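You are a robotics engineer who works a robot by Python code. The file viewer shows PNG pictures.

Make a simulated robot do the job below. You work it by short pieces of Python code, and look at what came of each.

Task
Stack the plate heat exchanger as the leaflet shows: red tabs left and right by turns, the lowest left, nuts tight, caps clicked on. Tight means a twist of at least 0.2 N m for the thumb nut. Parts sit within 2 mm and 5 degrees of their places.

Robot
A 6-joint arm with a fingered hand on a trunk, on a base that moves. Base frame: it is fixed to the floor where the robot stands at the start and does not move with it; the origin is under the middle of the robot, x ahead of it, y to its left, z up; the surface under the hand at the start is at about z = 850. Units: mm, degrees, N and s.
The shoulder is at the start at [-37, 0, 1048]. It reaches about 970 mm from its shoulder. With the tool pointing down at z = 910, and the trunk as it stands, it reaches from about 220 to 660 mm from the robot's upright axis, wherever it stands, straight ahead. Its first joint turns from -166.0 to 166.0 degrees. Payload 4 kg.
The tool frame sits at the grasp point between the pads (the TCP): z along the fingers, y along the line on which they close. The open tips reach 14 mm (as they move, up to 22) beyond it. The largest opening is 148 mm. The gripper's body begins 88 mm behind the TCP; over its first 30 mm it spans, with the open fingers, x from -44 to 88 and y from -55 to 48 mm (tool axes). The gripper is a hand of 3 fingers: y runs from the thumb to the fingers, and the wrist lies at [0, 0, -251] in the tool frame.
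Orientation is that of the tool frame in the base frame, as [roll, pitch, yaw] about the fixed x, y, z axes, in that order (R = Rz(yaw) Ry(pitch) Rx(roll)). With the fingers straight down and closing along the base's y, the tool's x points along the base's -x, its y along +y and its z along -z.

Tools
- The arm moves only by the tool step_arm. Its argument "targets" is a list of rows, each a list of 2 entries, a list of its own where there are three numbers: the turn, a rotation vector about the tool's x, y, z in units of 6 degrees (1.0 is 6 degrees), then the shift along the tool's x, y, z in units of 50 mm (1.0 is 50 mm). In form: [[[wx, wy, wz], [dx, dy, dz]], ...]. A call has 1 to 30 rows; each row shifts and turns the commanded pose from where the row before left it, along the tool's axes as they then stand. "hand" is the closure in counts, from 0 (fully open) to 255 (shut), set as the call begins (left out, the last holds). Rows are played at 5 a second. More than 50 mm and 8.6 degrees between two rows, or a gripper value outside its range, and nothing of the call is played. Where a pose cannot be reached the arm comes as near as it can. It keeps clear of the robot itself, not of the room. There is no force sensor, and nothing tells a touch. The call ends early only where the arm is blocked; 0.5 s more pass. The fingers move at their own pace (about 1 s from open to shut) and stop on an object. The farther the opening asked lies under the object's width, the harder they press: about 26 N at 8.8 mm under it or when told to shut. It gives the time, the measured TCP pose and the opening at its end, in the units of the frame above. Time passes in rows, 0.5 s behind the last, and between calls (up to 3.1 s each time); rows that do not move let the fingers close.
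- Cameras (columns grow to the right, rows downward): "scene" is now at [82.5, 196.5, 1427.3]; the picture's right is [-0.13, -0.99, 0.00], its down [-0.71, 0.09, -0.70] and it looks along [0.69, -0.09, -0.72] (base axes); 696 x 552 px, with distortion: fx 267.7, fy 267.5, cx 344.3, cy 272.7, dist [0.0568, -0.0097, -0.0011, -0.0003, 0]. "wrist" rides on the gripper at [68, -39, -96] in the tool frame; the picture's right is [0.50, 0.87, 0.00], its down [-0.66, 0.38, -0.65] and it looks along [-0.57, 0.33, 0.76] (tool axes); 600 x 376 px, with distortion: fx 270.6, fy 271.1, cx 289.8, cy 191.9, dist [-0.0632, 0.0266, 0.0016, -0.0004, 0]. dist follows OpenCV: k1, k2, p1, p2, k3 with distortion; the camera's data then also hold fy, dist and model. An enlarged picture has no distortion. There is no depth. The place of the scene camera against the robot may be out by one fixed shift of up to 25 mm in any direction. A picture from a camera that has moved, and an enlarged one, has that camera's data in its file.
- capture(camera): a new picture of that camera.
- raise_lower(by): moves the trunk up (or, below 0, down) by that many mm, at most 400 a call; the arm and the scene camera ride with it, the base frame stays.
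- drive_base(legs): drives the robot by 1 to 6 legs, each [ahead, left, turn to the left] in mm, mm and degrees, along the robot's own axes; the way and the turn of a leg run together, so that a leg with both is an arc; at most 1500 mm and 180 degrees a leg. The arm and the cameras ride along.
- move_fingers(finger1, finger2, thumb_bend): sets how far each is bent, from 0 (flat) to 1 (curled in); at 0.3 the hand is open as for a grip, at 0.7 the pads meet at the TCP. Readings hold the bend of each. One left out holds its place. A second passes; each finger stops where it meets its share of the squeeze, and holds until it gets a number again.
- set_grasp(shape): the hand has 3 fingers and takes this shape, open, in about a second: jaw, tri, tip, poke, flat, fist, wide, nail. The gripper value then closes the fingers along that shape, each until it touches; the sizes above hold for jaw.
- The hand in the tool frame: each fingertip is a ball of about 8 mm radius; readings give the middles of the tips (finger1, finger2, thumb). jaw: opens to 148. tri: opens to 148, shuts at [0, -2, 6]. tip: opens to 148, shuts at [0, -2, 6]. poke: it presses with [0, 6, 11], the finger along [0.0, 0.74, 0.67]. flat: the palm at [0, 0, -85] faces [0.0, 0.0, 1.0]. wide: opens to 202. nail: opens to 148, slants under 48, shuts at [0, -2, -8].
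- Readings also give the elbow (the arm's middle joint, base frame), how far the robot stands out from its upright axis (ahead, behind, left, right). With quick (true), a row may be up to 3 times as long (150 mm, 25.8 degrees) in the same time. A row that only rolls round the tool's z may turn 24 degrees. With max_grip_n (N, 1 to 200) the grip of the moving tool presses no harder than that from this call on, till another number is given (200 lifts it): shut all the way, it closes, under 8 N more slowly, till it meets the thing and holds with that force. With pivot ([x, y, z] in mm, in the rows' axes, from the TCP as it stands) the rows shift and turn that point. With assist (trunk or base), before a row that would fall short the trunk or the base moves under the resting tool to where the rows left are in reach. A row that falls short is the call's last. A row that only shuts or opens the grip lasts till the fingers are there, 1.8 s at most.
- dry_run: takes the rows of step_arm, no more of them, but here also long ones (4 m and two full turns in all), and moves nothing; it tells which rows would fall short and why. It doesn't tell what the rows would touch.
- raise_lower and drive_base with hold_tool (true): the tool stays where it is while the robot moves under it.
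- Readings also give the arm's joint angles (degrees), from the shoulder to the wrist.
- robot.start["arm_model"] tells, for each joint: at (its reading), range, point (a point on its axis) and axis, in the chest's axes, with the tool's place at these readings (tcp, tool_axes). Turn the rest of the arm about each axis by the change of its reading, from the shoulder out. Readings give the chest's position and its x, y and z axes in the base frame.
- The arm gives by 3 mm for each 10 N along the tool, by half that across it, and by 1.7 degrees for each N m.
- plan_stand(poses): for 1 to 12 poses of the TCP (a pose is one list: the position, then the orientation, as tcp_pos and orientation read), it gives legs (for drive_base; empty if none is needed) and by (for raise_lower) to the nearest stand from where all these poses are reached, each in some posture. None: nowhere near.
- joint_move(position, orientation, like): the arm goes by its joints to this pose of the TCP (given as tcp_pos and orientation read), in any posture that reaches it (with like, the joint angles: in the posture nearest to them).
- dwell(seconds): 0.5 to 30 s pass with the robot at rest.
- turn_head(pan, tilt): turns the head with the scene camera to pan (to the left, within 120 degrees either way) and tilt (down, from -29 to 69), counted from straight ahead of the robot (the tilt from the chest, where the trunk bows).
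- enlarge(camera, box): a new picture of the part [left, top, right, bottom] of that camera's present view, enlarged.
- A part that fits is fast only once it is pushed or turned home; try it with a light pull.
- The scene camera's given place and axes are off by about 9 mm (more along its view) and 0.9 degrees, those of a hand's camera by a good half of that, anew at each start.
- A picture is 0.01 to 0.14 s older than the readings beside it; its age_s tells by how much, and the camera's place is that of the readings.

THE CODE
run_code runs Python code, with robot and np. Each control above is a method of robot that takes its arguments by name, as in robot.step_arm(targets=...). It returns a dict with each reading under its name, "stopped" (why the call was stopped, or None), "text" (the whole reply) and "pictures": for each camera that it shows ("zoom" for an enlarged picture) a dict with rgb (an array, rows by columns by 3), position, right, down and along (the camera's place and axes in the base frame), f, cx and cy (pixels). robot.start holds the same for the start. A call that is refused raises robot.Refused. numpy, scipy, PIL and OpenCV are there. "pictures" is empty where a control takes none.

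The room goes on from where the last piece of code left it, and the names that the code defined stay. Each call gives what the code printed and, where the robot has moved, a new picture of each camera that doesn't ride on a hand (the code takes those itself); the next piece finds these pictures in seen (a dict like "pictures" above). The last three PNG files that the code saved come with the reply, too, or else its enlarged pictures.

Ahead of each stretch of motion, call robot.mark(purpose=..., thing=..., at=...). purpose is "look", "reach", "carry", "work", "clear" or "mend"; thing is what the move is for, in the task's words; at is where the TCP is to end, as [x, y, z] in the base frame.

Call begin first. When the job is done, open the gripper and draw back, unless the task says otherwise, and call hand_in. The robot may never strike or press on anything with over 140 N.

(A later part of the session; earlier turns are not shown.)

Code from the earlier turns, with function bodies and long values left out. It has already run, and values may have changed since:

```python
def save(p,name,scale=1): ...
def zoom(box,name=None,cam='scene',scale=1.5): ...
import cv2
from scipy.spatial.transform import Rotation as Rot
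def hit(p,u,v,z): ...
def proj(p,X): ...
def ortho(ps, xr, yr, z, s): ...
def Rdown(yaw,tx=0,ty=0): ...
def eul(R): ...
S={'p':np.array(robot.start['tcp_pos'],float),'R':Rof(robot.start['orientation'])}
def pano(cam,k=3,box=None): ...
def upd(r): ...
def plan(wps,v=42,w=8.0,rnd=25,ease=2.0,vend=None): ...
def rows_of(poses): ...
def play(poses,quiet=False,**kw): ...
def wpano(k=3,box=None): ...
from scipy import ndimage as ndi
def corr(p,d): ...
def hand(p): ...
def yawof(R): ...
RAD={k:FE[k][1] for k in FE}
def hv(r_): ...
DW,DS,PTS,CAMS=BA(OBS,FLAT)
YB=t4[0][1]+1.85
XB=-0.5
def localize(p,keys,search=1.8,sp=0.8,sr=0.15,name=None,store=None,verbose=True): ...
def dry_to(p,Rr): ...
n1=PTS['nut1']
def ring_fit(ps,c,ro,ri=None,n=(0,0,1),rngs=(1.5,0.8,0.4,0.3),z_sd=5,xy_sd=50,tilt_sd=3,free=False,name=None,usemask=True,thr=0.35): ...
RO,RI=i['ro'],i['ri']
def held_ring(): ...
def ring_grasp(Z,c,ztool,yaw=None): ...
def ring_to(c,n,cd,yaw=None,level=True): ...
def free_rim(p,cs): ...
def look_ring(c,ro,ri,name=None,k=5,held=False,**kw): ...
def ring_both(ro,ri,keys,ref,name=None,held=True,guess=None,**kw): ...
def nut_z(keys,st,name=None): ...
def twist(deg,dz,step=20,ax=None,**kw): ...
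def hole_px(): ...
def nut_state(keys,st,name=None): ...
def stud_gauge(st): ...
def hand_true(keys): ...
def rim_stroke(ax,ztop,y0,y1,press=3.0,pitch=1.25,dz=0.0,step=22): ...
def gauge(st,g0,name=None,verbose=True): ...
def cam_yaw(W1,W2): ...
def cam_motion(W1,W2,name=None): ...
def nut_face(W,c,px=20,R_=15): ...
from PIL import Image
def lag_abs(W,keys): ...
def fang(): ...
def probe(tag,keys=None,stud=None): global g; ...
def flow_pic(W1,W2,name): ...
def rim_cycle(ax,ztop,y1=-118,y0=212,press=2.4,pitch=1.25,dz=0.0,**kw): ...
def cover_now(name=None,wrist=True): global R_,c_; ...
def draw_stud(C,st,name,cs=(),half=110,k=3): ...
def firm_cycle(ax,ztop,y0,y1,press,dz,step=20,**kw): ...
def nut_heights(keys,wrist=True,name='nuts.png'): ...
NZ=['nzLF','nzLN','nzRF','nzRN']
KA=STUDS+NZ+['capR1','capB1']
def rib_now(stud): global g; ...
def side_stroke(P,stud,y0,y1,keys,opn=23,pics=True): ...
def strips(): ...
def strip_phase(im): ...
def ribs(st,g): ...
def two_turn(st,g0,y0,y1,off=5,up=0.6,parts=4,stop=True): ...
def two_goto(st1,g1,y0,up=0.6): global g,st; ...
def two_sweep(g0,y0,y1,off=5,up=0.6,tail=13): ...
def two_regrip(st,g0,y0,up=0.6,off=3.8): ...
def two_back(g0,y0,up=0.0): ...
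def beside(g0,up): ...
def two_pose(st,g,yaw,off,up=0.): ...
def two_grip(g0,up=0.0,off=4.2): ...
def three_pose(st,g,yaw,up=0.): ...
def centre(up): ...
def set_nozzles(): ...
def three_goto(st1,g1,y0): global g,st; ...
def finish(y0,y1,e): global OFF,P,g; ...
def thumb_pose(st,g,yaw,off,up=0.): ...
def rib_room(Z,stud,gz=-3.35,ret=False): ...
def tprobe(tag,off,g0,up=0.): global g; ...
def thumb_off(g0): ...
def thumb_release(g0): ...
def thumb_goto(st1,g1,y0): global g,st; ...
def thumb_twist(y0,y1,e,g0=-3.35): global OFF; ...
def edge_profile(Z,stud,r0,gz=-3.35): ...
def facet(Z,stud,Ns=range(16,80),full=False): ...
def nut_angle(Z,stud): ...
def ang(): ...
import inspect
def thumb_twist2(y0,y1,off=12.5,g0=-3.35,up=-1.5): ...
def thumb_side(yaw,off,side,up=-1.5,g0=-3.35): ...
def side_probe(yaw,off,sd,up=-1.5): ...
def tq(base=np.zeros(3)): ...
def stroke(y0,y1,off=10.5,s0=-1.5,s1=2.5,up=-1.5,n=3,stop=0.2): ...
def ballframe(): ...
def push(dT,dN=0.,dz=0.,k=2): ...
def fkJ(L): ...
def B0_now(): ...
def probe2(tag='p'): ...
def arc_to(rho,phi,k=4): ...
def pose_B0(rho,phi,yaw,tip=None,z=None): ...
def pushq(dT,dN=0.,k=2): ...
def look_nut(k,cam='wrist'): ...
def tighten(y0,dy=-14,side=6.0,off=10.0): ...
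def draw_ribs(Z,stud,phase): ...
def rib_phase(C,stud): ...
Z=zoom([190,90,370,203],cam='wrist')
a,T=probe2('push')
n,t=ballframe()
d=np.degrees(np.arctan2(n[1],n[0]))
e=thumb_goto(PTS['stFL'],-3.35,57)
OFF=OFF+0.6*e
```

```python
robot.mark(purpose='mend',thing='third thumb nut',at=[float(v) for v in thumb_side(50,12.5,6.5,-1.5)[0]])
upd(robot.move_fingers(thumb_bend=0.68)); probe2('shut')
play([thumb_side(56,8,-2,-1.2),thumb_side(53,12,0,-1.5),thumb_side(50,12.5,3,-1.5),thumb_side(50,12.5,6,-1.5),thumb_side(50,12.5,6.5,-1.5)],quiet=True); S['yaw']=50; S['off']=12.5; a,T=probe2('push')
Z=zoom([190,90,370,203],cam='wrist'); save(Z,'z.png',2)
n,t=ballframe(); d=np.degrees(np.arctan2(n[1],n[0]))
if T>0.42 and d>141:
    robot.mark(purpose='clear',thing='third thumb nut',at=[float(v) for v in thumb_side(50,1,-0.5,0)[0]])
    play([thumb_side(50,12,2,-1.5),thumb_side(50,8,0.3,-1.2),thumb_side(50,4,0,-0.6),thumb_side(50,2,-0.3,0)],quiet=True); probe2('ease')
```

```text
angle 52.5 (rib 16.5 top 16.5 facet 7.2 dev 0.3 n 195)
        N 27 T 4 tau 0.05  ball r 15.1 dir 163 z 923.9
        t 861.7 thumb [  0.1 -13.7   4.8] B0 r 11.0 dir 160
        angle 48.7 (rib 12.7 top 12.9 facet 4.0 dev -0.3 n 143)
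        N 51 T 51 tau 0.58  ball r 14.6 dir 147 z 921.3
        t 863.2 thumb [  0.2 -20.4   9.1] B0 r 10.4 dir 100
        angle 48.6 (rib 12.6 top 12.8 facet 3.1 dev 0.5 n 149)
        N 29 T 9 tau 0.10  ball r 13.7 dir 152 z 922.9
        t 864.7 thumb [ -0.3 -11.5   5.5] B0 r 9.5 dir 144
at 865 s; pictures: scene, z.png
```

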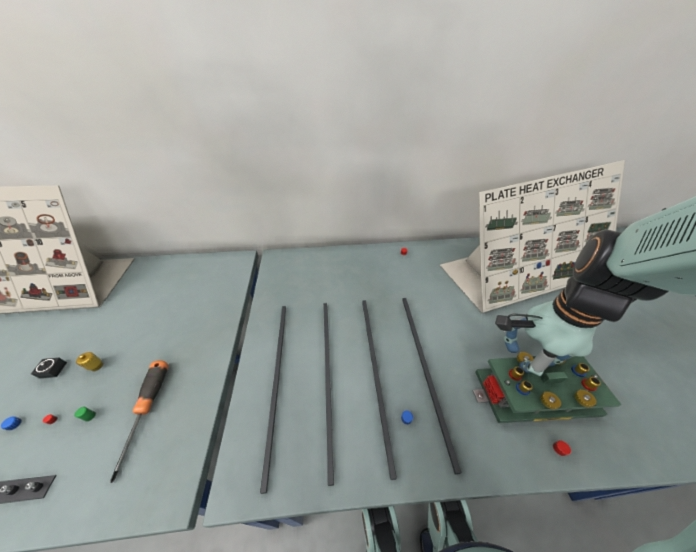

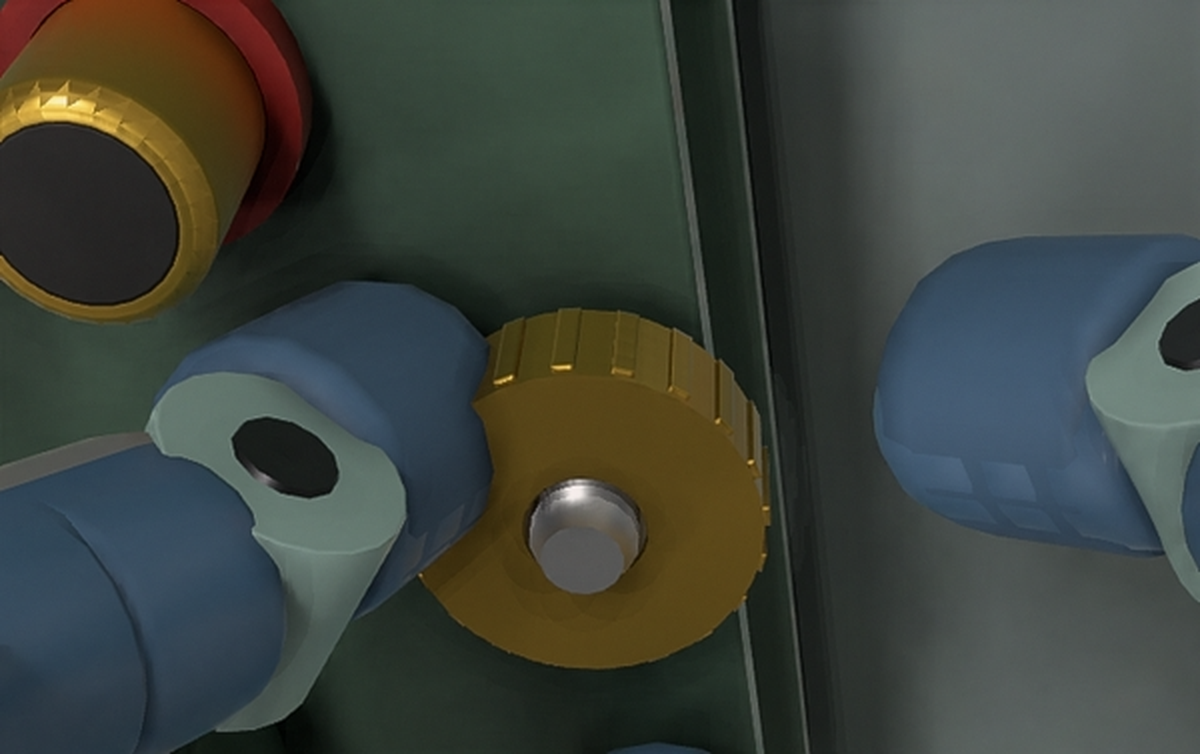

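```python
z0=S['p'][2]; tp=[0,-10.5,5.5]
ps=[pose_B0(11.5,145,54,tp,z0+0.3),pose_B0(14.5,146,59,tp,z0+1.5),pose_B0(18,147,62,tp,z0+4),pose_B0(20.5,148,62,tp,z0+10),pose_B0(21,148,62,tp,z0+20),pose_B0(20,148,62,tp,z0+30)]
robot.mark(purpose='clear',thing='third thumb nut',at=[float(v) for v in ps[-1][0]])
play(ps,quiet=True); S['yaw']=62
for k in('stFL','stFR','stNL','stNR'):
    try: look_nut(k)
    except Exception as ex: print(k,ex)
W=wpano(3); S['W']=W; S['C']=localize(corr(W,DW),KA,search=3.5,sp=1.5,sr=0.5); save(W,'w_now.png',0.6)
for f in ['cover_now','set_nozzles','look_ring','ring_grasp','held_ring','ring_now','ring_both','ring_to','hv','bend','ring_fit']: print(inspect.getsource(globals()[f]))
```

```text
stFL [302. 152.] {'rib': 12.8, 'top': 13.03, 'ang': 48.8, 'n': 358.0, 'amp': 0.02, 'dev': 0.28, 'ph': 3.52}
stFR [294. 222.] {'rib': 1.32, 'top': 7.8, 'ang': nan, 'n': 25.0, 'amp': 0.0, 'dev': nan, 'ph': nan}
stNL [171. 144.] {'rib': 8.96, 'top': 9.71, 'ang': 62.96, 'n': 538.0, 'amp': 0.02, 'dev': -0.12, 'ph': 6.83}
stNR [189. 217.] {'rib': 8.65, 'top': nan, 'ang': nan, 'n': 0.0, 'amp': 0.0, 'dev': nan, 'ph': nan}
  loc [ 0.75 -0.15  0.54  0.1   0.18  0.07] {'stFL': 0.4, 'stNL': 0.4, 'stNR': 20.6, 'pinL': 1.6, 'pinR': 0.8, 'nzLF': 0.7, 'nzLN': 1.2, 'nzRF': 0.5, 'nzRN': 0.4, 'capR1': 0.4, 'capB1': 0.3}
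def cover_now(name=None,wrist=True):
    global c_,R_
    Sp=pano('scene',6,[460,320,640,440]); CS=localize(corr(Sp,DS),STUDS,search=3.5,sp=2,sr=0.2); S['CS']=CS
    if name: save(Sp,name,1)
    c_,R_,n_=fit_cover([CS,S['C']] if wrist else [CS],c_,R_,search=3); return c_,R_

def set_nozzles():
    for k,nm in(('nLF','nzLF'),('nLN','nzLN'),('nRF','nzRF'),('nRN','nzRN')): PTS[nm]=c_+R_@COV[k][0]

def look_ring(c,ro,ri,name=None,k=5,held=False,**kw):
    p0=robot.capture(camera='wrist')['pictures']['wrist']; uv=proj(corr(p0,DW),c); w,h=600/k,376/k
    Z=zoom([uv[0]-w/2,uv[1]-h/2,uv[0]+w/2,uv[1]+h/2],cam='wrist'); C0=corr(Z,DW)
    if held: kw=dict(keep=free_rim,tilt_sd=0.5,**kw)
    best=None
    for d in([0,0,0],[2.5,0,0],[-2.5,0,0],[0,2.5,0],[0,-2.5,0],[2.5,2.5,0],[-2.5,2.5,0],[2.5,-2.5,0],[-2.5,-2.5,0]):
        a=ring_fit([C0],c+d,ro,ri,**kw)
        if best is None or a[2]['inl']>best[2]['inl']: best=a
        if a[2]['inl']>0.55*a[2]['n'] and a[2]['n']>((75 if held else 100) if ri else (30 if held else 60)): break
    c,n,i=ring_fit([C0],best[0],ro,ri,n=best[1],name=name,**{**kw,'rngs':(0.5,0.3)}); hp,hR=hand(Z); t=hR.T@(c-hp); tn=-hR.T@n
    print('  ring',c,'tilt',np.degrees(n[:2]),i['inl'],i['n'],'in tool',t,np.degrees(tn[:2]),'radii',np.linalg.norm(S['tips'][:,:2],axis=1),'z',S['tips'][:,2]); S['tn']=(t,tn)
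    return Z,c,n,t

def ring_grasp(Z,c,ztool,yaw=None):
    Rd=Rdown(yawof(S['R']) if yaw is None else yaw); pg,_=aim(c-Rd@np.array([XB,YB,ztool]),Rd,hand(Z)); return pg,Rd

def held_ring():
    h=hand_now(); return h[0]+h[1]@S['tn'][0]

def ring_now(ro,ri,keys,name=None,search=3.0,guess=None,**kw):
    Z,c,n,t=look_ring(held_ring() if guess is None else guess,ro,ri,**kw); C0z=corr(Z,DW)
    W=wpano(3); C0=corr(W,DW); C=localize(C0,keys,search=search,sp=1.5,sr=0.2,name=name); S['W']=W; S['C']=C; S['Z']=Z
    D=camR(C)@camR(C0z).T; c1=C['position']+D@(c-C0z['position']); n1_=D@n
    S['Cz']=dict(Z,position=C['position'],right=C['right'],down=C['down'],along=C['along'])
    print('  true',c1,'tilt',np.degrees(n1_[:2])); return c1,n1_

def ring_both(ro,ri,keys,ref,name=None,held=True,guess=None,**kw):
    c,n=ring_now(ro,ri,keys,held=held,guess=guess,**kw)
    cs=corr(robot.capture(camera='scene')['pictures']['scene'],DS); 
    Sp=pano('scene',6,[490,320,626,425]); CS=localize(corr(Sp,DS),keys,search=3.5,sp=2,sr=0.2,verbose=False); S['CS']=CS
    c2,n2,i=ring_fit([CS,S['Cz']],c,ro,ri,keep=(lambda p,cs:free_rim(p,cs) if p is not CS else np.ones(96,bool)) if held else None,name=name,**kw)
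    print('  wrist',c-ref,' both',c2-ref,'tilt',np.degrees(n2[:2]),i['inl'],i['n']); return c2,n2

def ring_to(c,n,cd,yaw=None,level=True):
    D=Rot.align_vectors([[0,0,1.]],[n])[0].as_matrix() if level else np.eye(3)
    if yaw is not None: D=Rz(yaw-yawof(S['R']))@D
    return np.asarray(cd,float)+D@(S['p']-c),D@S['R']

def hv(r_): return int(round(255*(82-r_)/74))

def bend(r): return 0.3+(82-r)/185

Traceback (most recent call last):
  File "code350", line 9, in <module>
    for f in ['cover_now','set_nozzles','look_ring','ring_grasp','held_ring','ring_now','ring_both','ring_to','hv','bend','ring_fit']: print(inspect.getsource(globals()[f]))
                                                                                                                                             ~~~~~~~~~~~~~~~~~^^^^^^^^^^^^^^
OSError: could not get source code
at 866 s; pictures: scene, w_now.png
```

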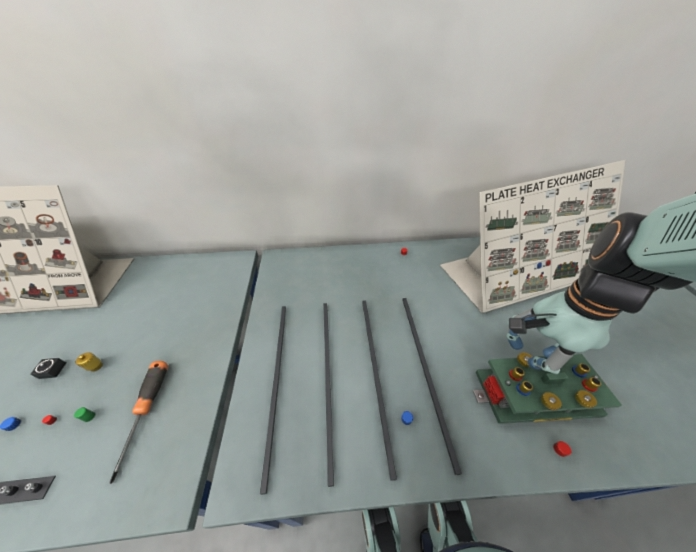

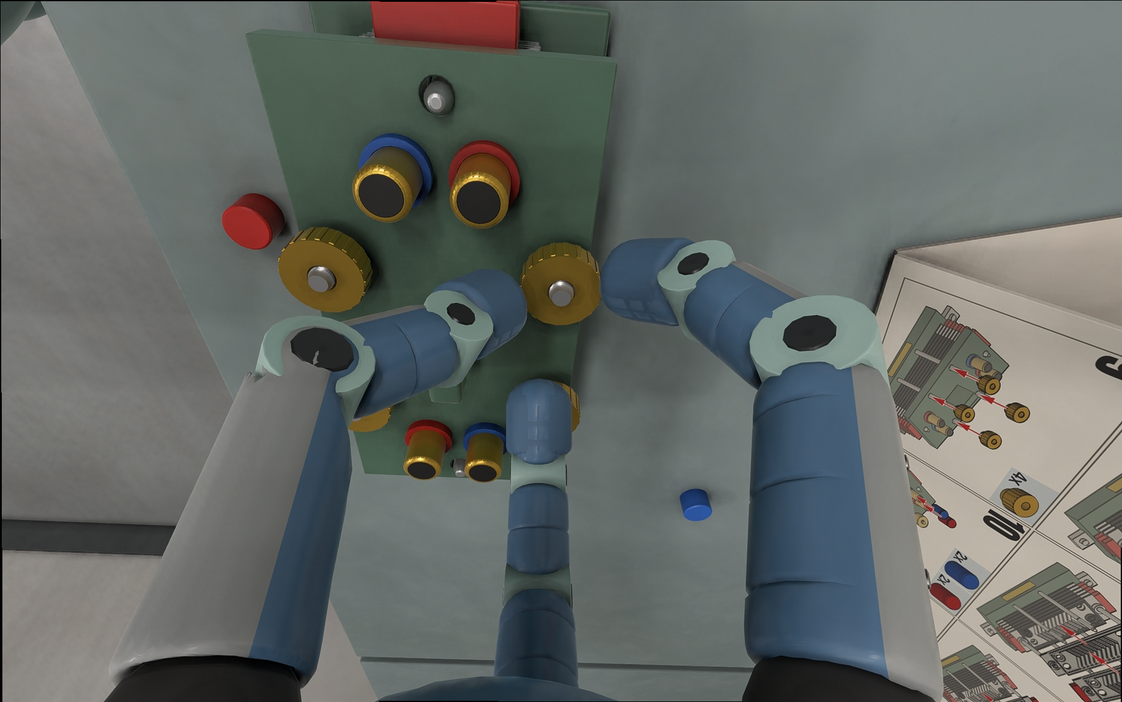

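```python
cover_now('sc.png'); set_nozzles(); print({k:PTS[k].round(1) for k in NZ})
def scene_strip(k,n=3):
    p0=robot.capture(camera='scene')['pictures']['scene']; uv=proj(corr(p0,DS),PTS[k]+[0,0,-5]); w,h=696/6,552/6
    x0=np.clip(uv[0]-w/2,0,696-w); y0=np.clip(uv[1]-h/2,0,552-h); Zs=[zoom([x0,y0,x0+w,y0+h],cam='scene') for i in range(n)]
    Z=dict(Zs[0],rgb=np.mean([z['rgb'] for z in Zs],0).astype(np.uint8)); C=corr(Z,DS); best=None
    for d in([0,0],[2,0],[-2,0],[0,2],[0,-2],[2,2],[-2,2],[2,-2],[-2,-2]):
        a=ring_fit([C],PTS[k]+[*d,-3.4],RO,RI,rngs=(2,1,0.5),z_sd=0.02,tilt_sd=0.05)
        if best is None or a[2]['inl']>best[2]['inl']: best=a
    c=best[0]; a0=np.degrees(np.arctan2(*(C['position']-c)[1::-1])); a=np.arange(-54,54,0.25); zz=np.linspace(-7,-1.2,24); A,Zz=np.meshgrid(np.radians(a0+a),zz)
    uv=proj(C,c+np.stack([13.2*np.cos(A),13.2*np.sin(A),Zz],-1)).astype(np.float32); im=cv2.remap(Z['rgb'],uv[...,0],uv[...,1],cv2.INTER_CUBIC)
    L=np.log(im[...,:2].astype(float).mean(-1)+10).mean(0); L=L-ndi.uniform_filter1d(L,72,mode='nearest'); z=(L*np.hanning(len(a))*np.exp(1j*20*np.radians(a0+a))).mean()
    return np.degrees(np.angle(z))/20%18,abs(z),im,best[2]['inl']
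ims=[]
for k in('stFL','stFR','stNL','stNR'):
    for r in range(2):
        o=scene_strip(k); print(k,'%.1f amp %.4f inl %d'%(o[0],o[1],o[3]))
    ims.append(o[2])
Image.fromarray(cv2.resize(np.clip(np.vstack(ims)*2.0,0,255).astype(np.uint8),None,fx=2,fy=3)).save('strips.png')
# finger outline from the wrist pano
W=S['W']; Cw=corr(W,DW); hp,hR=hand(W)
def on_plane(uv,n,d):
    X=hit(Cw,np.array(uv)/0.6,Cw['position'][2]-50); o=hR.T@(Cw['position']-hp); r=hR.T@(X-Cw['position']); t=(d-o@n)/(r@n); return o+t*r
print('thumb distal joint',on_plane((460,314),np.array([1,0,0]),8).round(1),'middle joint',on_plane((322,349),np.array([1,0,0]),10).round(1))
n1=np.array([0.5,-0.866,0]); u1=np.array([0.866,0.5,0])
for nm,uv,d in(('distal',(693,264),8),('middle',(810,333),10),('outer mid',(878,330),8),('outer base',(940,660),10)):
    q=on_plane(uv,n1,d); print('finger1',nm,'r %.1f z %.1f'%(q@u1,q[2]))
```

```text
loc [ 1.05  0.84  0.37  0.04 -0.02  0.03] {'stFL': 0.4, 'stFR': 13.2, 'stNL': 0.3, 'stNR': 0.3, 'pinL': 0.6, 'pinR': 0.5}
  cover [407.01 117.03 911.75] [ 0.09 -0.   86.73] {'nLF0': 0.2, 'nLN0': 0.2, 'nRF0': 0.2, 'nRN0': 0.2, 'nLF1': 0.1, 'nLN1': 0.1, 'nRF1': 0.1, 'nRN1': 0.1}
{'nzLF': array([423.4, 176.1, 932.2]), 'nzLN': array([397.5, 177.6, 932.2]), 'nzRF': array([416.6,  56.5, 932.2]), 'nzRN': array([390.6,  58. , 932.2])}
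stFL 10.5 amp 0.0010 inl 69
stFL 9.1 amp 0.0013 inl 69
stFR 16.5 amp 0.0006 inl 18
stFR 16.0 amp 0.0006 inl 18
stNL 12.8 amp 0.0046 inl 92
stNL 12.8 amp 0.0046 inl 89
stNR 4.1 amp 0.0056 inl 102
stNR 4.2 amp 0.0055 inl 103
Traceback (most recent call last):
  File "code351", line 23, in <module>
    print('thumb distal joint',on_plane((460,314),np.array([1,0,0]),8).round(1),'middle joint',on_plane((322,349),np.array([1,0,0]),10).round(1))
                               ~~~~~~~~^^^^^^^^^^^^^^^^^^^^^^^^^^^^^^^
  File "code351", line 22, in on_plane
    X=hit(Cw,np.array(uv)/0.6,Cw['position'][2]-50); o=hR.T@(Cw['position']-hp); r=hR.T@(X-Cw['position']); t=(d-o@n)/(r@n); return o+t*r
TypeError: hit() missing 1 required positional argument: 'z'
at 866 s; pictures: sc.png, strips.png
```

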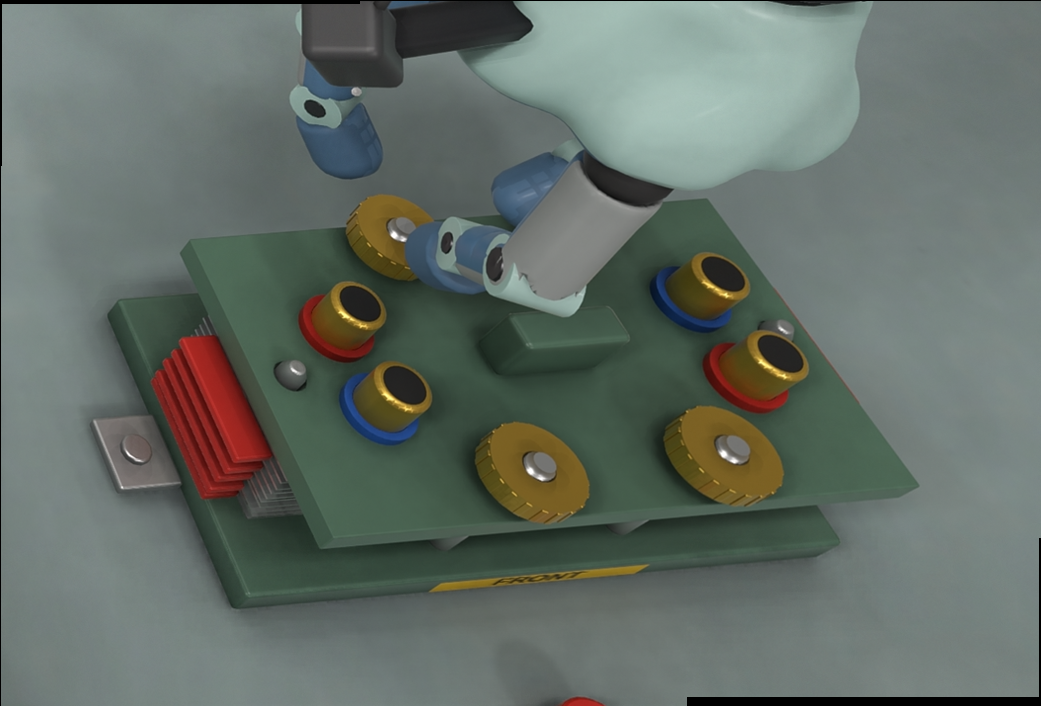

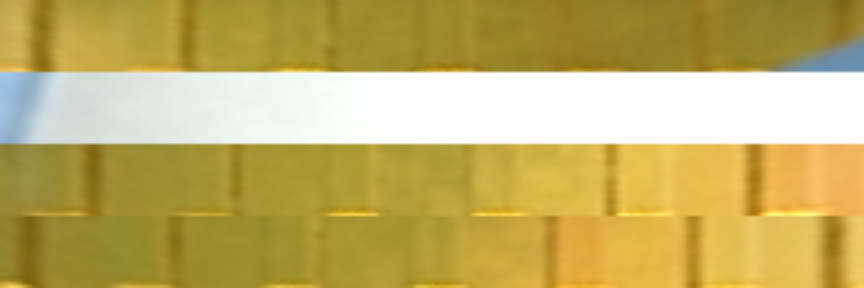

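```python
def scene_rib(k,n=2):
    p0=robot.capture(camera='scene')['pictures']['scene']; uv=proj(corr(p0,DS),PTS[k]+[0,0,-5]); w,h=696/6,552/6
    x0=np.clip(uv[0]-w/2,0,696-w); y0=np.clip(uv[1]-h/2,0,552-h); Zs=[zoom([x0,y0,x0+w,y0+h],cam='scene') for i in range(n)]
    Z=dict(Zs[0],rgb=np.mean([z['rgb'] for z in Zs],0).astype(np.uint8)); C=corr(Z,DS); best=None
    for d in([0,0],[2,0],[-2,0],[0,2],[0,-2],[2,2],[-2,2],[2,-2],[-2,-2]):
        a=ring_fit([C],PTS[k]+[*d,-3.4],RO,RI,rngs=(2,1,0.5),z_sd=0.02,tilt_sd=0.05)
        if best is None or a[2]['inl']>best[2]['inl']: best=a
    c=best[0]; a0=np.degrees(np.arctan2(*(C['position']-c)[1::-1])); a=np.arange(-54,54,0.25); zz=np.linspace(-1.5,-0.2,10); A,Zz=np.meshgrid(np.radians(a0+a),zz)
    uv=proj(C,c+np.stack([13.2*np.cos(A),13.2*np.sin(A),Zz],-1)).astype(np.float32); im=cv2.remap(Z['rgb'],uv[...,0],uv[...,1],cv2.INTER_CUBIC)
    f=im.astype(float); ok=(f[...,2]<0.6*f[...,0]).mean()
    L=np.log(f[...,:2].mean(-1)+10).max(0); L=L-ndi.uniform_filter1d(L,72,mode='nearest'); z=(L*np.hanning(len(a))*np.exp(1j*20*np.radians(a0+a))).mean()
    return np.degrees(np.angle(z))/20%18,abs(z),ok,best[2]['inl']
STOP=dict(stFL=48.7,stFR=6.4,stNL=62.7,stNR=16.1)
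def nuts_scene():
    for k in STOP:
        o=scene_rib(k); print('  %s back by %.1f (amp %.3f clear %.2f inl %d)'%(k,(o[0]-STOP[k]+5)%18-5,*o[1:]))
nuts_scene()
def on_plane(uv,n,d):
    X=hit(Cw,uv[0]/0.6,uv[1]/0.6,Cw['position'][2]-50); o=hR.T@(Cw['position']-hp); r=hR.T@(X-Cw['position']); t=(d-o@n)/(r@n); return o+t*r
print('thumb distal joint',on_plane((460,314),np.array([1,0,0]),8).round(1),'middle joint',on_plane((322,349),np.array([1,0,0]),10).round(1))
n1=np.array([0.5,-0.866,0]); u1=np.array([0.866,0.5,0])
for nm,uv,d in(('distal',(693,264),8),('middle',(810,333),10),('outer mid',(878,330),8),('outer base',(940,660),10)):
    q=on_plane(uv,n1,d); print('finger1',nm,'r %.1f z %.1f'%(q@u1,q[2]))
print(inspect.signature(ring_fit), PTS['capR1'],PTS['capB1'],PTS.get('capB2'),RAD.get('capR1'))
```

```text
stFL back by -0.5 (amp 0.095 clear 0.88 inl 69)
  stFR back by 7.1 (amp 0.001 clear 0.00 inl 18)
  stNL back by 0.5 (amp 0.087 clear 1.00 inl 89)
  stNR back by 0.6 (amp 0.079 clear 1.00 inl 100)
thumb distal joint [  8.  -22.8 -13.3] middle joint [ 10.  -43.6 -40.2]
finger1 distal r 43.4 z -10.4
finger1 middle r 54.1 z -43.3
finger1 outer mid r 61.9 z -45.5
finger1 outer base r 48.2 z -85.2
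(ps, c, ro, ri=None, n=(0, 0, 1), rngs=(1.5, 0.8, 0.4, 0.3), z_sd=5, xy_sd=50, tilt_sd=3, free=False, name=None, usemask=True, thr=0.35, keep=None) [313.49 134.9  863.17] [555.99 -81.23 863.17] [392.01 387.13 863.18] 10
at 866 s; pictures: 8684_zoom.png, 8686_zoom.png, 8687_zoom.png
```

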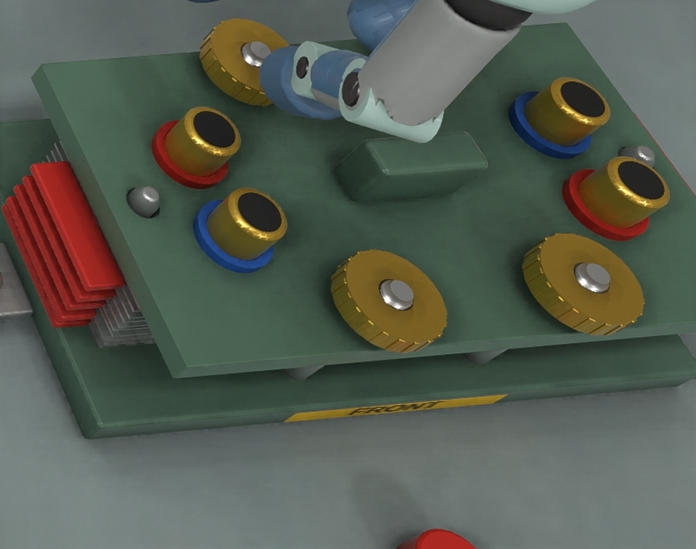

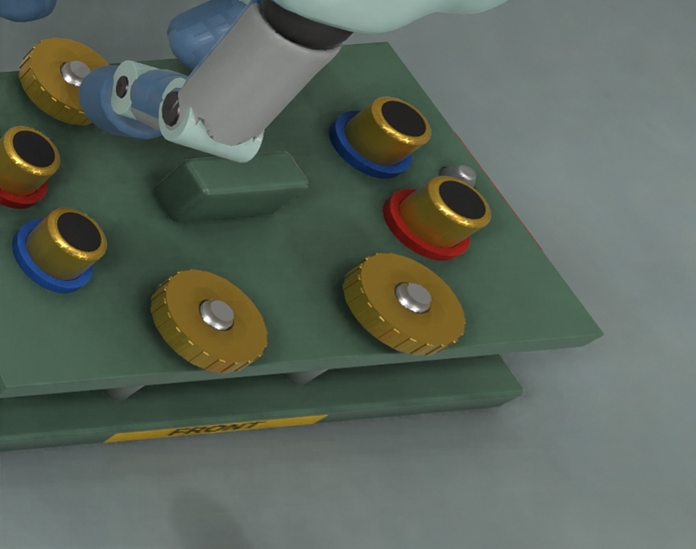

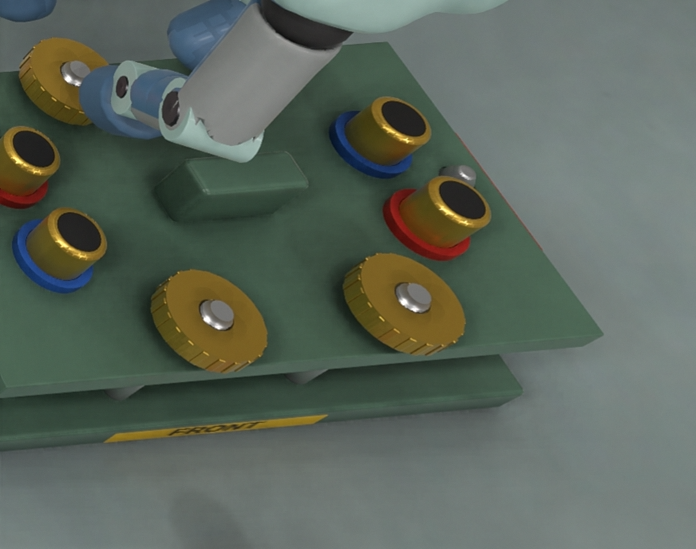

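```python
KA=[k for k in KA if not k.startswith('cap')]
cp=PTS['capR1'].copy(); Rg=Rdown(86.7); pg=cp+[0,0,2.8]-Rg@[XB,YB,0]-OFF
robot.mark(purpose='reach',thing='red cap',at=[float(v) for v in pg])
a=S['p'].copy()
ps=plan([(a+[-25,-3,10],Rdown(68)),(np.r_[pg[:2]+[8,0],968],Rdown(84)),(np.r_[pg[:2]+[-4,0],945],Rg),(pg+[-3,0,30],Rg,22)],v=34,w=8,ease=1.6)
r=play(ps,hand=hv(23.5),max_grip_n=200)
Z,c,n,t=look_ring(cp,10,None,name='ring.png',tilt_sd=0.1)
nuts_scene()
```

```text
!! time_s: 867.8
tcp_pos: [334.0, 139.3, 961.0]
orientation: [179.8, -0.2, 81.2]
gripper_width: 31.0
shape: jaw
bend: [0.62, 0.62, 0.62]
fingertips: [[19.9, 11.6, 6.3], [-20.1, 11.0, 6.5], [0.3, -23.3, 5.9]]
joint angles: [48.6, -12.9, 0.0, 139.7, 10.9, 46.9, -47.0]
elbow: [167.2, 362.3, 1421.2]
out of reach, approached as far as the arm can: row 5 (row 5: the arm would meet the robot's body; short by 13.0 mm and 2.0 degrees)
joints allow a turn about the tool's z of: [210.0, -120.0]
trunk travel left (down, up): [-199.0, 117.0]
robot x, y, heading: [168.4, 327.8, -0.4]
stands out: [260.0, 309.0, 344.0, 260.0]
chest position: [103.5, 328.9, 1053.0]
chest axes: [[0.9838, -0.0029, -0.1792], [0.003, 1.0, 0.0001], [0.1792, -0.0006, 0.9838]]
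head pan, tilt: [-7.3, 45.7]
time_s: 867.8 | tcp_pos: [334.0, 139.3, 961.0] | orientation: [179.8, -0.2, 81.2] | gripper_width: 31.0 | bend: [0.62, 0.62, 0.62] | fingertips: [[19.9, 11.6, 6.3], [-20.1, 11.0, 6.5], [0.3, -23.3, 5.9]] | joint angles: [48.6, -12.9, 0.0, 139.7, 10.9, 46.9, -47.0] | robot x, y, heading: [168.4, 327.8, -0.4] | stopped: None
   err [26.12  3.25 62.36] [-0.21  0.19  5.5 ]
  ring [314.58 135.62 866.18] tilt [0.   0.01] 88 96 in tool [ -7.24 -19.52  95.05] [-0.18 -0.13] radii [23.03 22.91 23.3 ] z [6.3 6.5 5.9]
  stFL back by -0.9 (amp 0.109 clear 1.00 inl 107)
  stFR back by -0.3 (amp 0.103 clear 1.00 inl 103)
  stNL back by 0.9 (amp 0.065 clear 1.00 inl 62)
  stNR back by 0.5 (amp 0.060 clear 0.80 inl 60)
at 868 s; pictures: scene, ring.png
```

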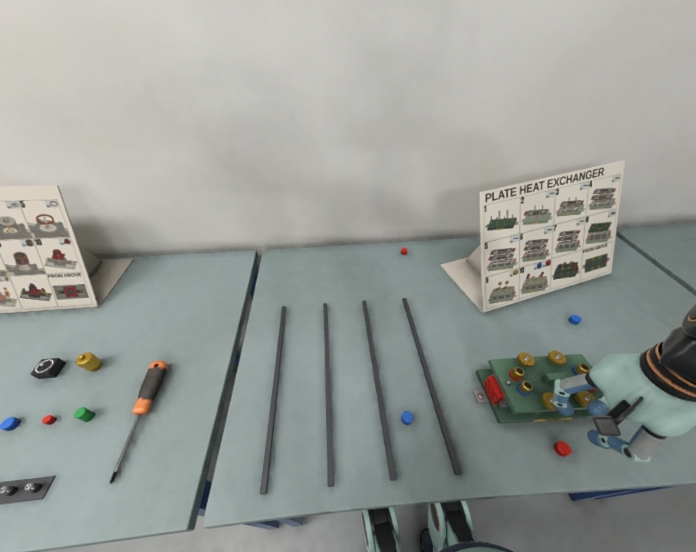

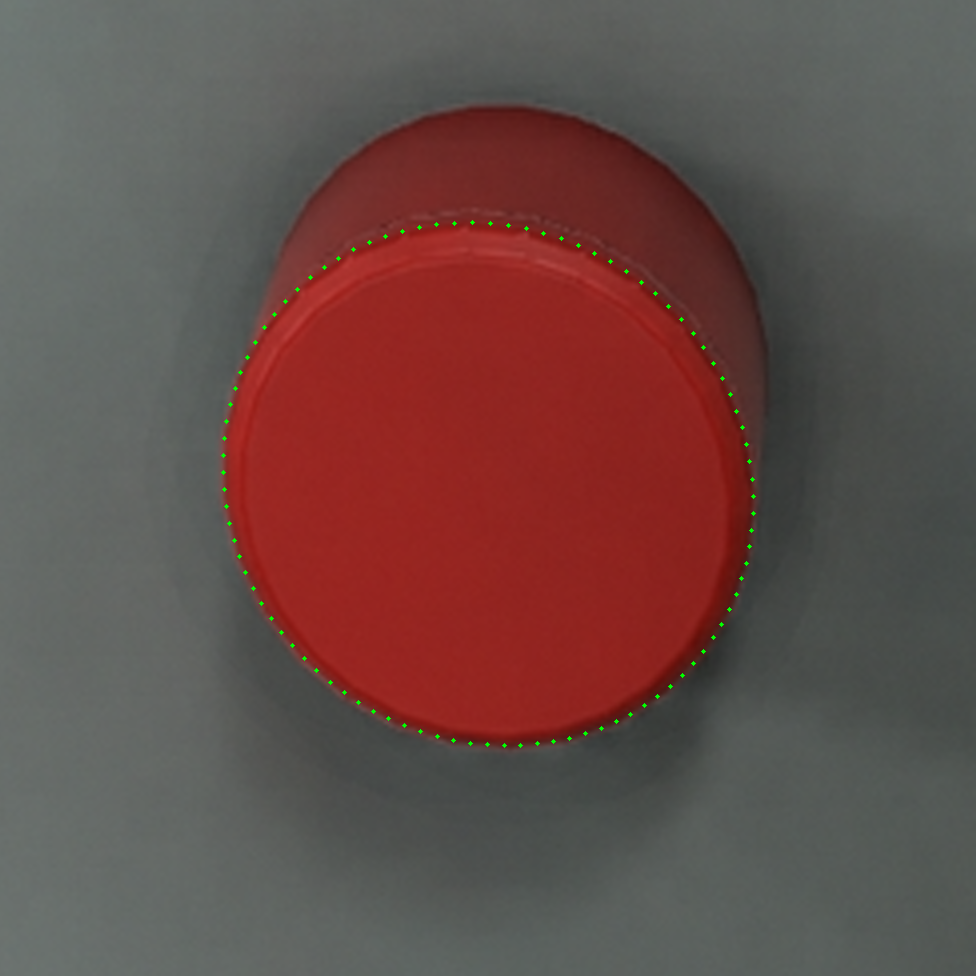

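```python
S['p']=S['mp'].copy(); S['R']=Rdown(yawof(S['mR']))
for yaw in (86.7,-33.3):
    for z in (950,900,866):
        print(yaw,z,end=' '); 
        try: print(dry_to(np.array([312,136,z]),Rdown(yaw)))
        except Exception as ex: print(ex)
```

```text
86.7 950 would fall short: row 1 (row 1: the arm would meet the robot's body; short by 25.0 mm and 6.0 degrees; the last pose is in reach with the trunk moved by 50.0 mm; with assist the robot looks for a place from which the rows are in reach)
fingertips at the last pose, as now bent (base frame): [[324.0, 155.0, 945.0], [320.0, 115.0, 945.0], [288.0, 137.0, 945.0]]
86.7 900 every row is in reach
fingertips at the last pose, as now bent (base frame): [[324.0, 155.0, 895.0], [321.0, 115.0, 895.0], [288.0, 137.0, 895.0]]
86.7 866 would fall short: row 1 (row 1: joint 3 at its end (1 is at the shoulder); short by 13.0 mm and 1.0 degrees; the last pose is in reach with the trunk moved by -50.0 mm; with assist the robot looks for a place from which the rows are in reach)
fingertips at the last pose, as now bent (base frame): [[324.0, 155.0, 861.0], [321.0, 115.0, 861.0], [288.0, 137.0, 861.0]]
-33.3 950 would fall short: row 1 (row 1: the arm would meet the robot's body; short by 24.0 mm and 111.0 degrees; the last pose is in reach with the trunk moved by 50.0 mm; with assist the robot looks for a place from which the rows are in reach)
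fingertips at the last pose, as now bent (base frame): [[321.0, 114.0, 945.0], [288.0, 137.0, 945.0], [323.0, 155.0, 945.0]]
-33.3 900 every row is in reach
fingertips at the last pose, as now bent (base frame): [[321.0, 114.0, 895.0], [288.0, 137.0, 895.0], [323.0, 154.0, 895.0]]
-33.3 866 would fall short: row 1 (row 1: joint 3 at its end (1 is at the shoulder); short by 13.0 mm and 13.0 degrees; the last pose is in reach with the trunk moved by -50.0 mm; with assist the robot looks for a place from which the rows are in reach)
fingertips at the last pose, as now bent (base frame): [[321.0, 114.0, 861.0], [288.0, 137.0, 861.0], [324.0, 154.0, 861.0]]
at 868 s; pictures: scene
```

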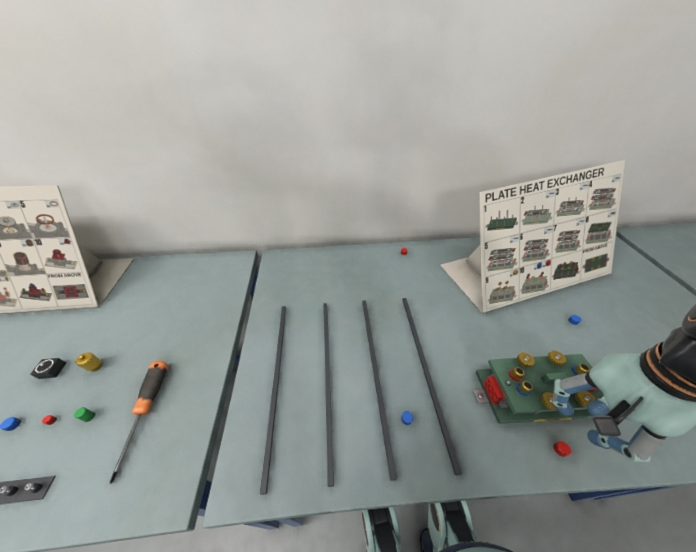

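```python
Z=zoom([404-58,251-46,404+58,251+46],cam='scene'); C=corr(Z,DS); save(Z,'z.png',1.5)
g0=hit(C,348,274,863.2); print(g0)
c,n,i=ring_fit([C],g0,10,None,rngs=(4,2,1,0.6),z_sd=0.02,tilt_sd=0.05,name='ring.png'); print(c,i['inl'],i['n'])
Sp=pano('scene',2,[200,120,660,400]); CS=corr(Sp,DS); im=ortho([CS],(560,1000),(-50,600),850,1.6); 
for x in range(600,1001,50): cv2.line(im,(0,int((1000-x)*1.6)),(20,int((1000-x)*1.6)),(255,0,0),1); cv2.putText(im,str(x),(22,int((1000-x)*1.6)+4),0,0.45,(255,0,0),1)
for y in range(0,601,50): cv2.line(im,(int((600-y)*1.6),0),(int((600-y)*1.6),12),(255,0,0),1); cv2.putText(im,str(y),(int((600-y)*1.6)-12,26),0,0.45,(255,0,0),1)
Image.fromarray(im).save('o.png'); print(CS['position'])
```

```text
[860.33 255.39 863.2 ]
[866.04 251.77 863.2 ] 92 96
[ 241.83  522.7  1426.17]
at 868 s; pictures: z.png, ring.png, o.png
```

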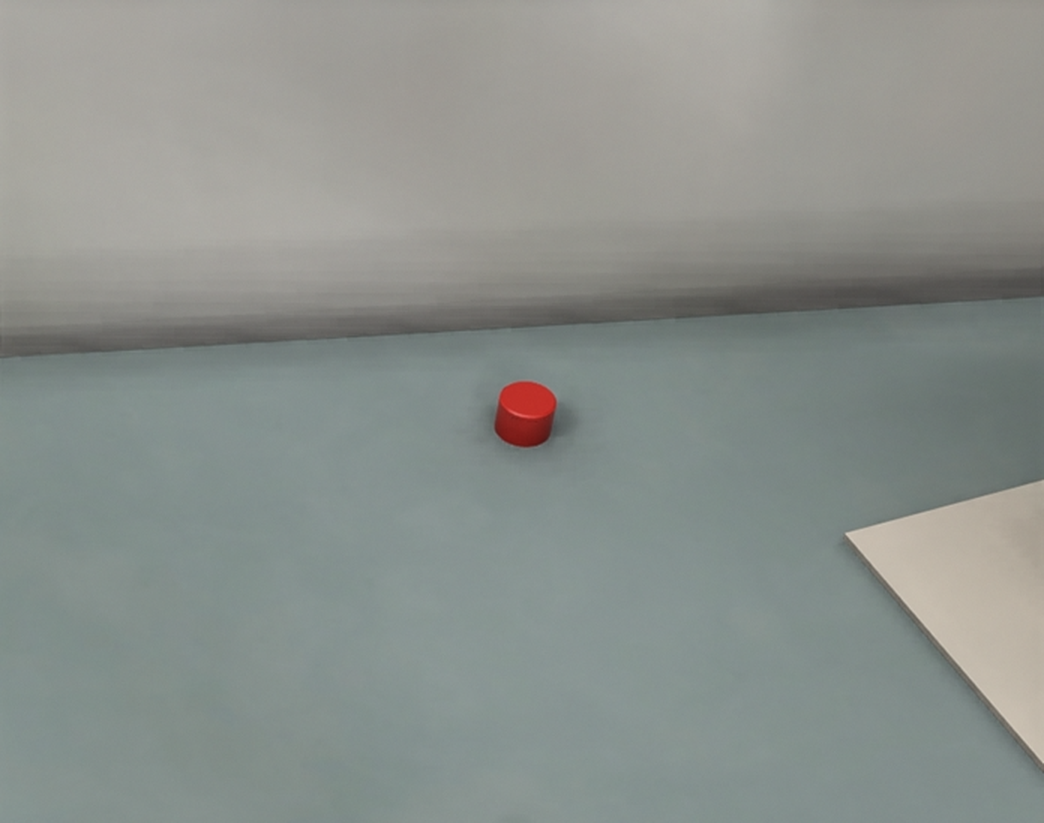

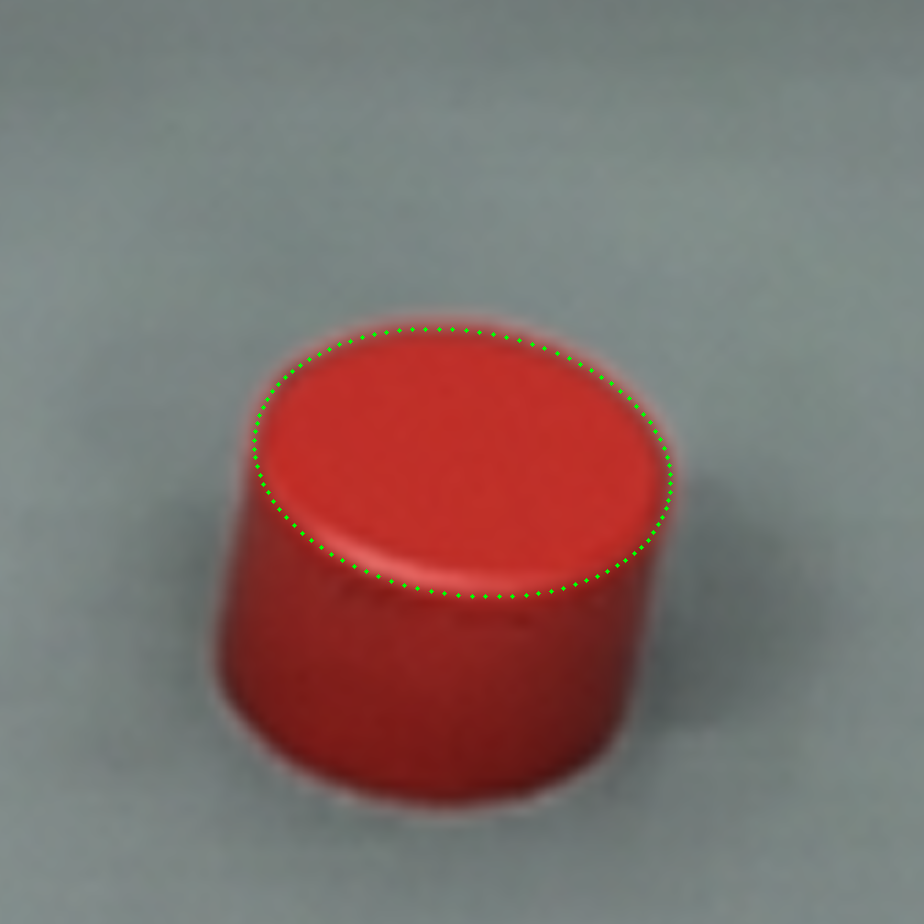

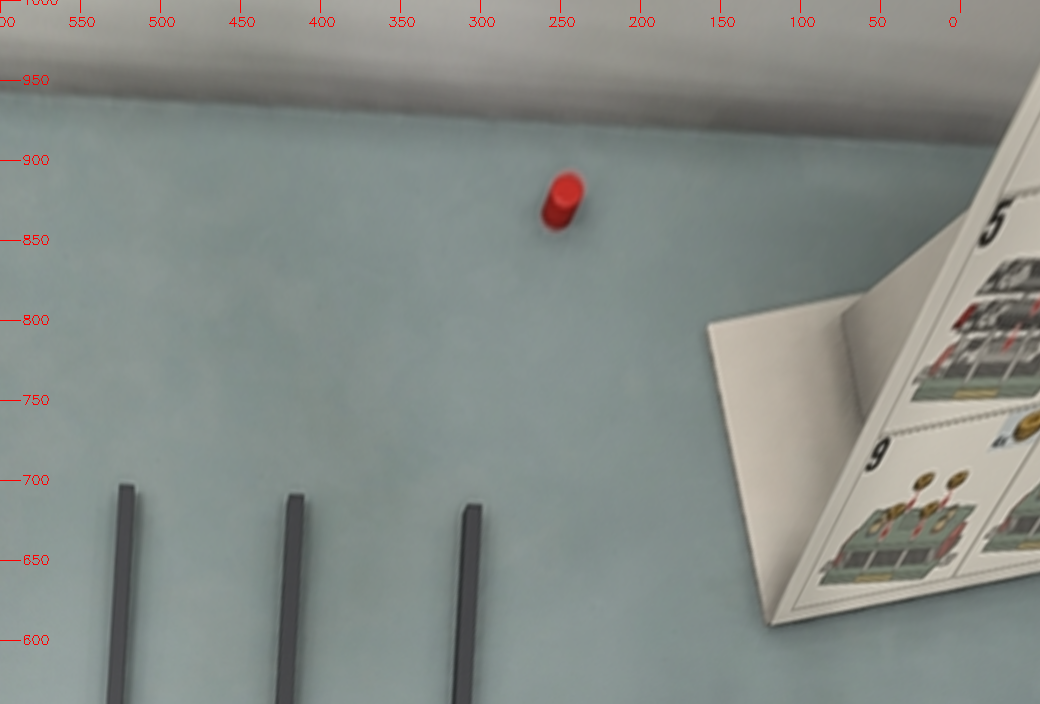

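```python
PTS['capR2']=np.array([866.0,251.8,863.2])
def Rtilt(yaw,t,az):  # top of the hand leans toward az+180, fingers point toward az
    ax=np.array([np.sin(np.radians(az)),-np.cos(np.radians(az)),0]); return Rot.from_rotvec(ax*np.radians(t)).as_matrix()@Rdown(yaw)
print(Rtilt(86.7,5,-5)[:,2])
for t in (0,3,5,7,9):
    for z in (868,900):
        print(t,z,dry_to(np.array([866,253,z]),Rtilt(86.7,t,-5)).split('\n')[0])
print(robot.plan_stand(poses=[[866,253,868]+list(eul(Rtilt(86.7,3,-5)))])['text'])
```

```text
[ 0.09 -0.01 -1.  ]
0 868 would fall short: row 1 (row 1: the arm is stretched; short by 18.0 mm and 0.0 degrees; the last pose is in reach with the trunk moved by 100.0 mm; with assist the robot looks for a place from which the rows are in reach)
0 900 would fall short: row 1 (row 1: the arm is stretched; short by 21.0 mm and 0.0 degrees; the last pose is in reach with the trunk moved by 100.0 mm; with assist the robot looks for a place from which the rows are in reach)
3 868 would fall short: row 1 (row 1: the arm is stretched; short by 3.0 mm and 0.0 degrees; the last pose is in reach with the trunk moved by 50.0 mm; with assist the robot looks for a place from which the rows are in reach)
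3 900 would fall short: row 1 (row 1: the arm is stretched; short by 8.0 mm and 0.0 degrees; the last pose is in reach with the trunk moved by 50.0 mm; with assist the robot looks for a place from which the rows are in reach)
5 868 every row is in reach
5 900 every row is in reach
7 868 every row is in reach
7 900 every row is in reach
9 868 every row is in reach
9 900 every row is in reach
legs: [[75.0, -75.0, 0.0]]
by: -100.0
at 868 s; pictures: scene
```

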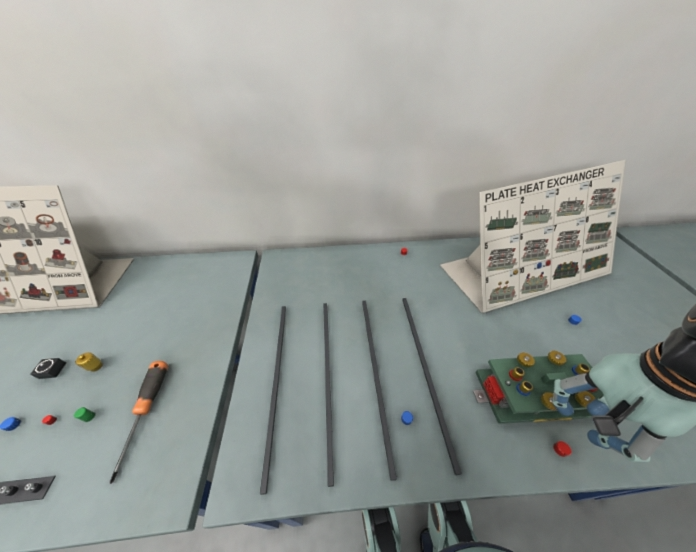

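```python
cp=PTS['capR2'].copy(); Rg=Rtilt(86.7,5.8,-5); pg=cp+[0,0,2.8]-Rg@[XB,YB,0]
robot.mark(purpose='reach',thing='red cap',at=[float(v) for v in pg])
a=S['p'].copy(); S['R']=Rdown(81.9)
ps=plan([(a+[30,25,12],Rdown(83)),(np.array([540,262,980]),Rtilt(85,2,-5)),(np.array([760,260,950]),Rtilt(86.7,5.8,-5)),(pg+[-14,0,42],Rg,25)],v=44,w=8,ease=2.0)
print(robot.dry_run(targets=rows_of(ps))['text'].split('\n')[0])
r=play(ps,hand=hv(22.5))
Z,c,n,t=look_ring(cp,10,None,name='ring.png',tilt_sd=0.1)
save(wpano(2),'w_now.png',0.8)
```

```text
every row is in reach
time_s: 871.7 | tcp_pos: [850.4, 244.3, 909.0] | orientation: [174.2, 0.3, 85.7] | gripper_width: 29.1 | bend: [0.62, 0.62, 0.62] | fingertips: [[18.8, 10.7, 6.6], [-19.5, 10.4, 4.6], [-0.1, -23.3, 6.6]] | joint angles: [6.9, 52.9, 0.0, 37.2, 1.3, 73.9, -2.9] | robot x, y, heading: [168.3, 327.8, -0.4] | stopped: None
   err [-1.31 -8.02  1.03] [ 0.   -0.23  0.97]
  ring [864.75 250.93 863.63] tilt [ 0.04 -0.06] 56 77 in tool [ 7.85  9.72 46.65] [ 0.34 -5.86] radii [21.63 22.1  23.3 ] z [6.6 4.6 6.6]
at 872 s; pictures: scene, ring.png, w_now.png
```

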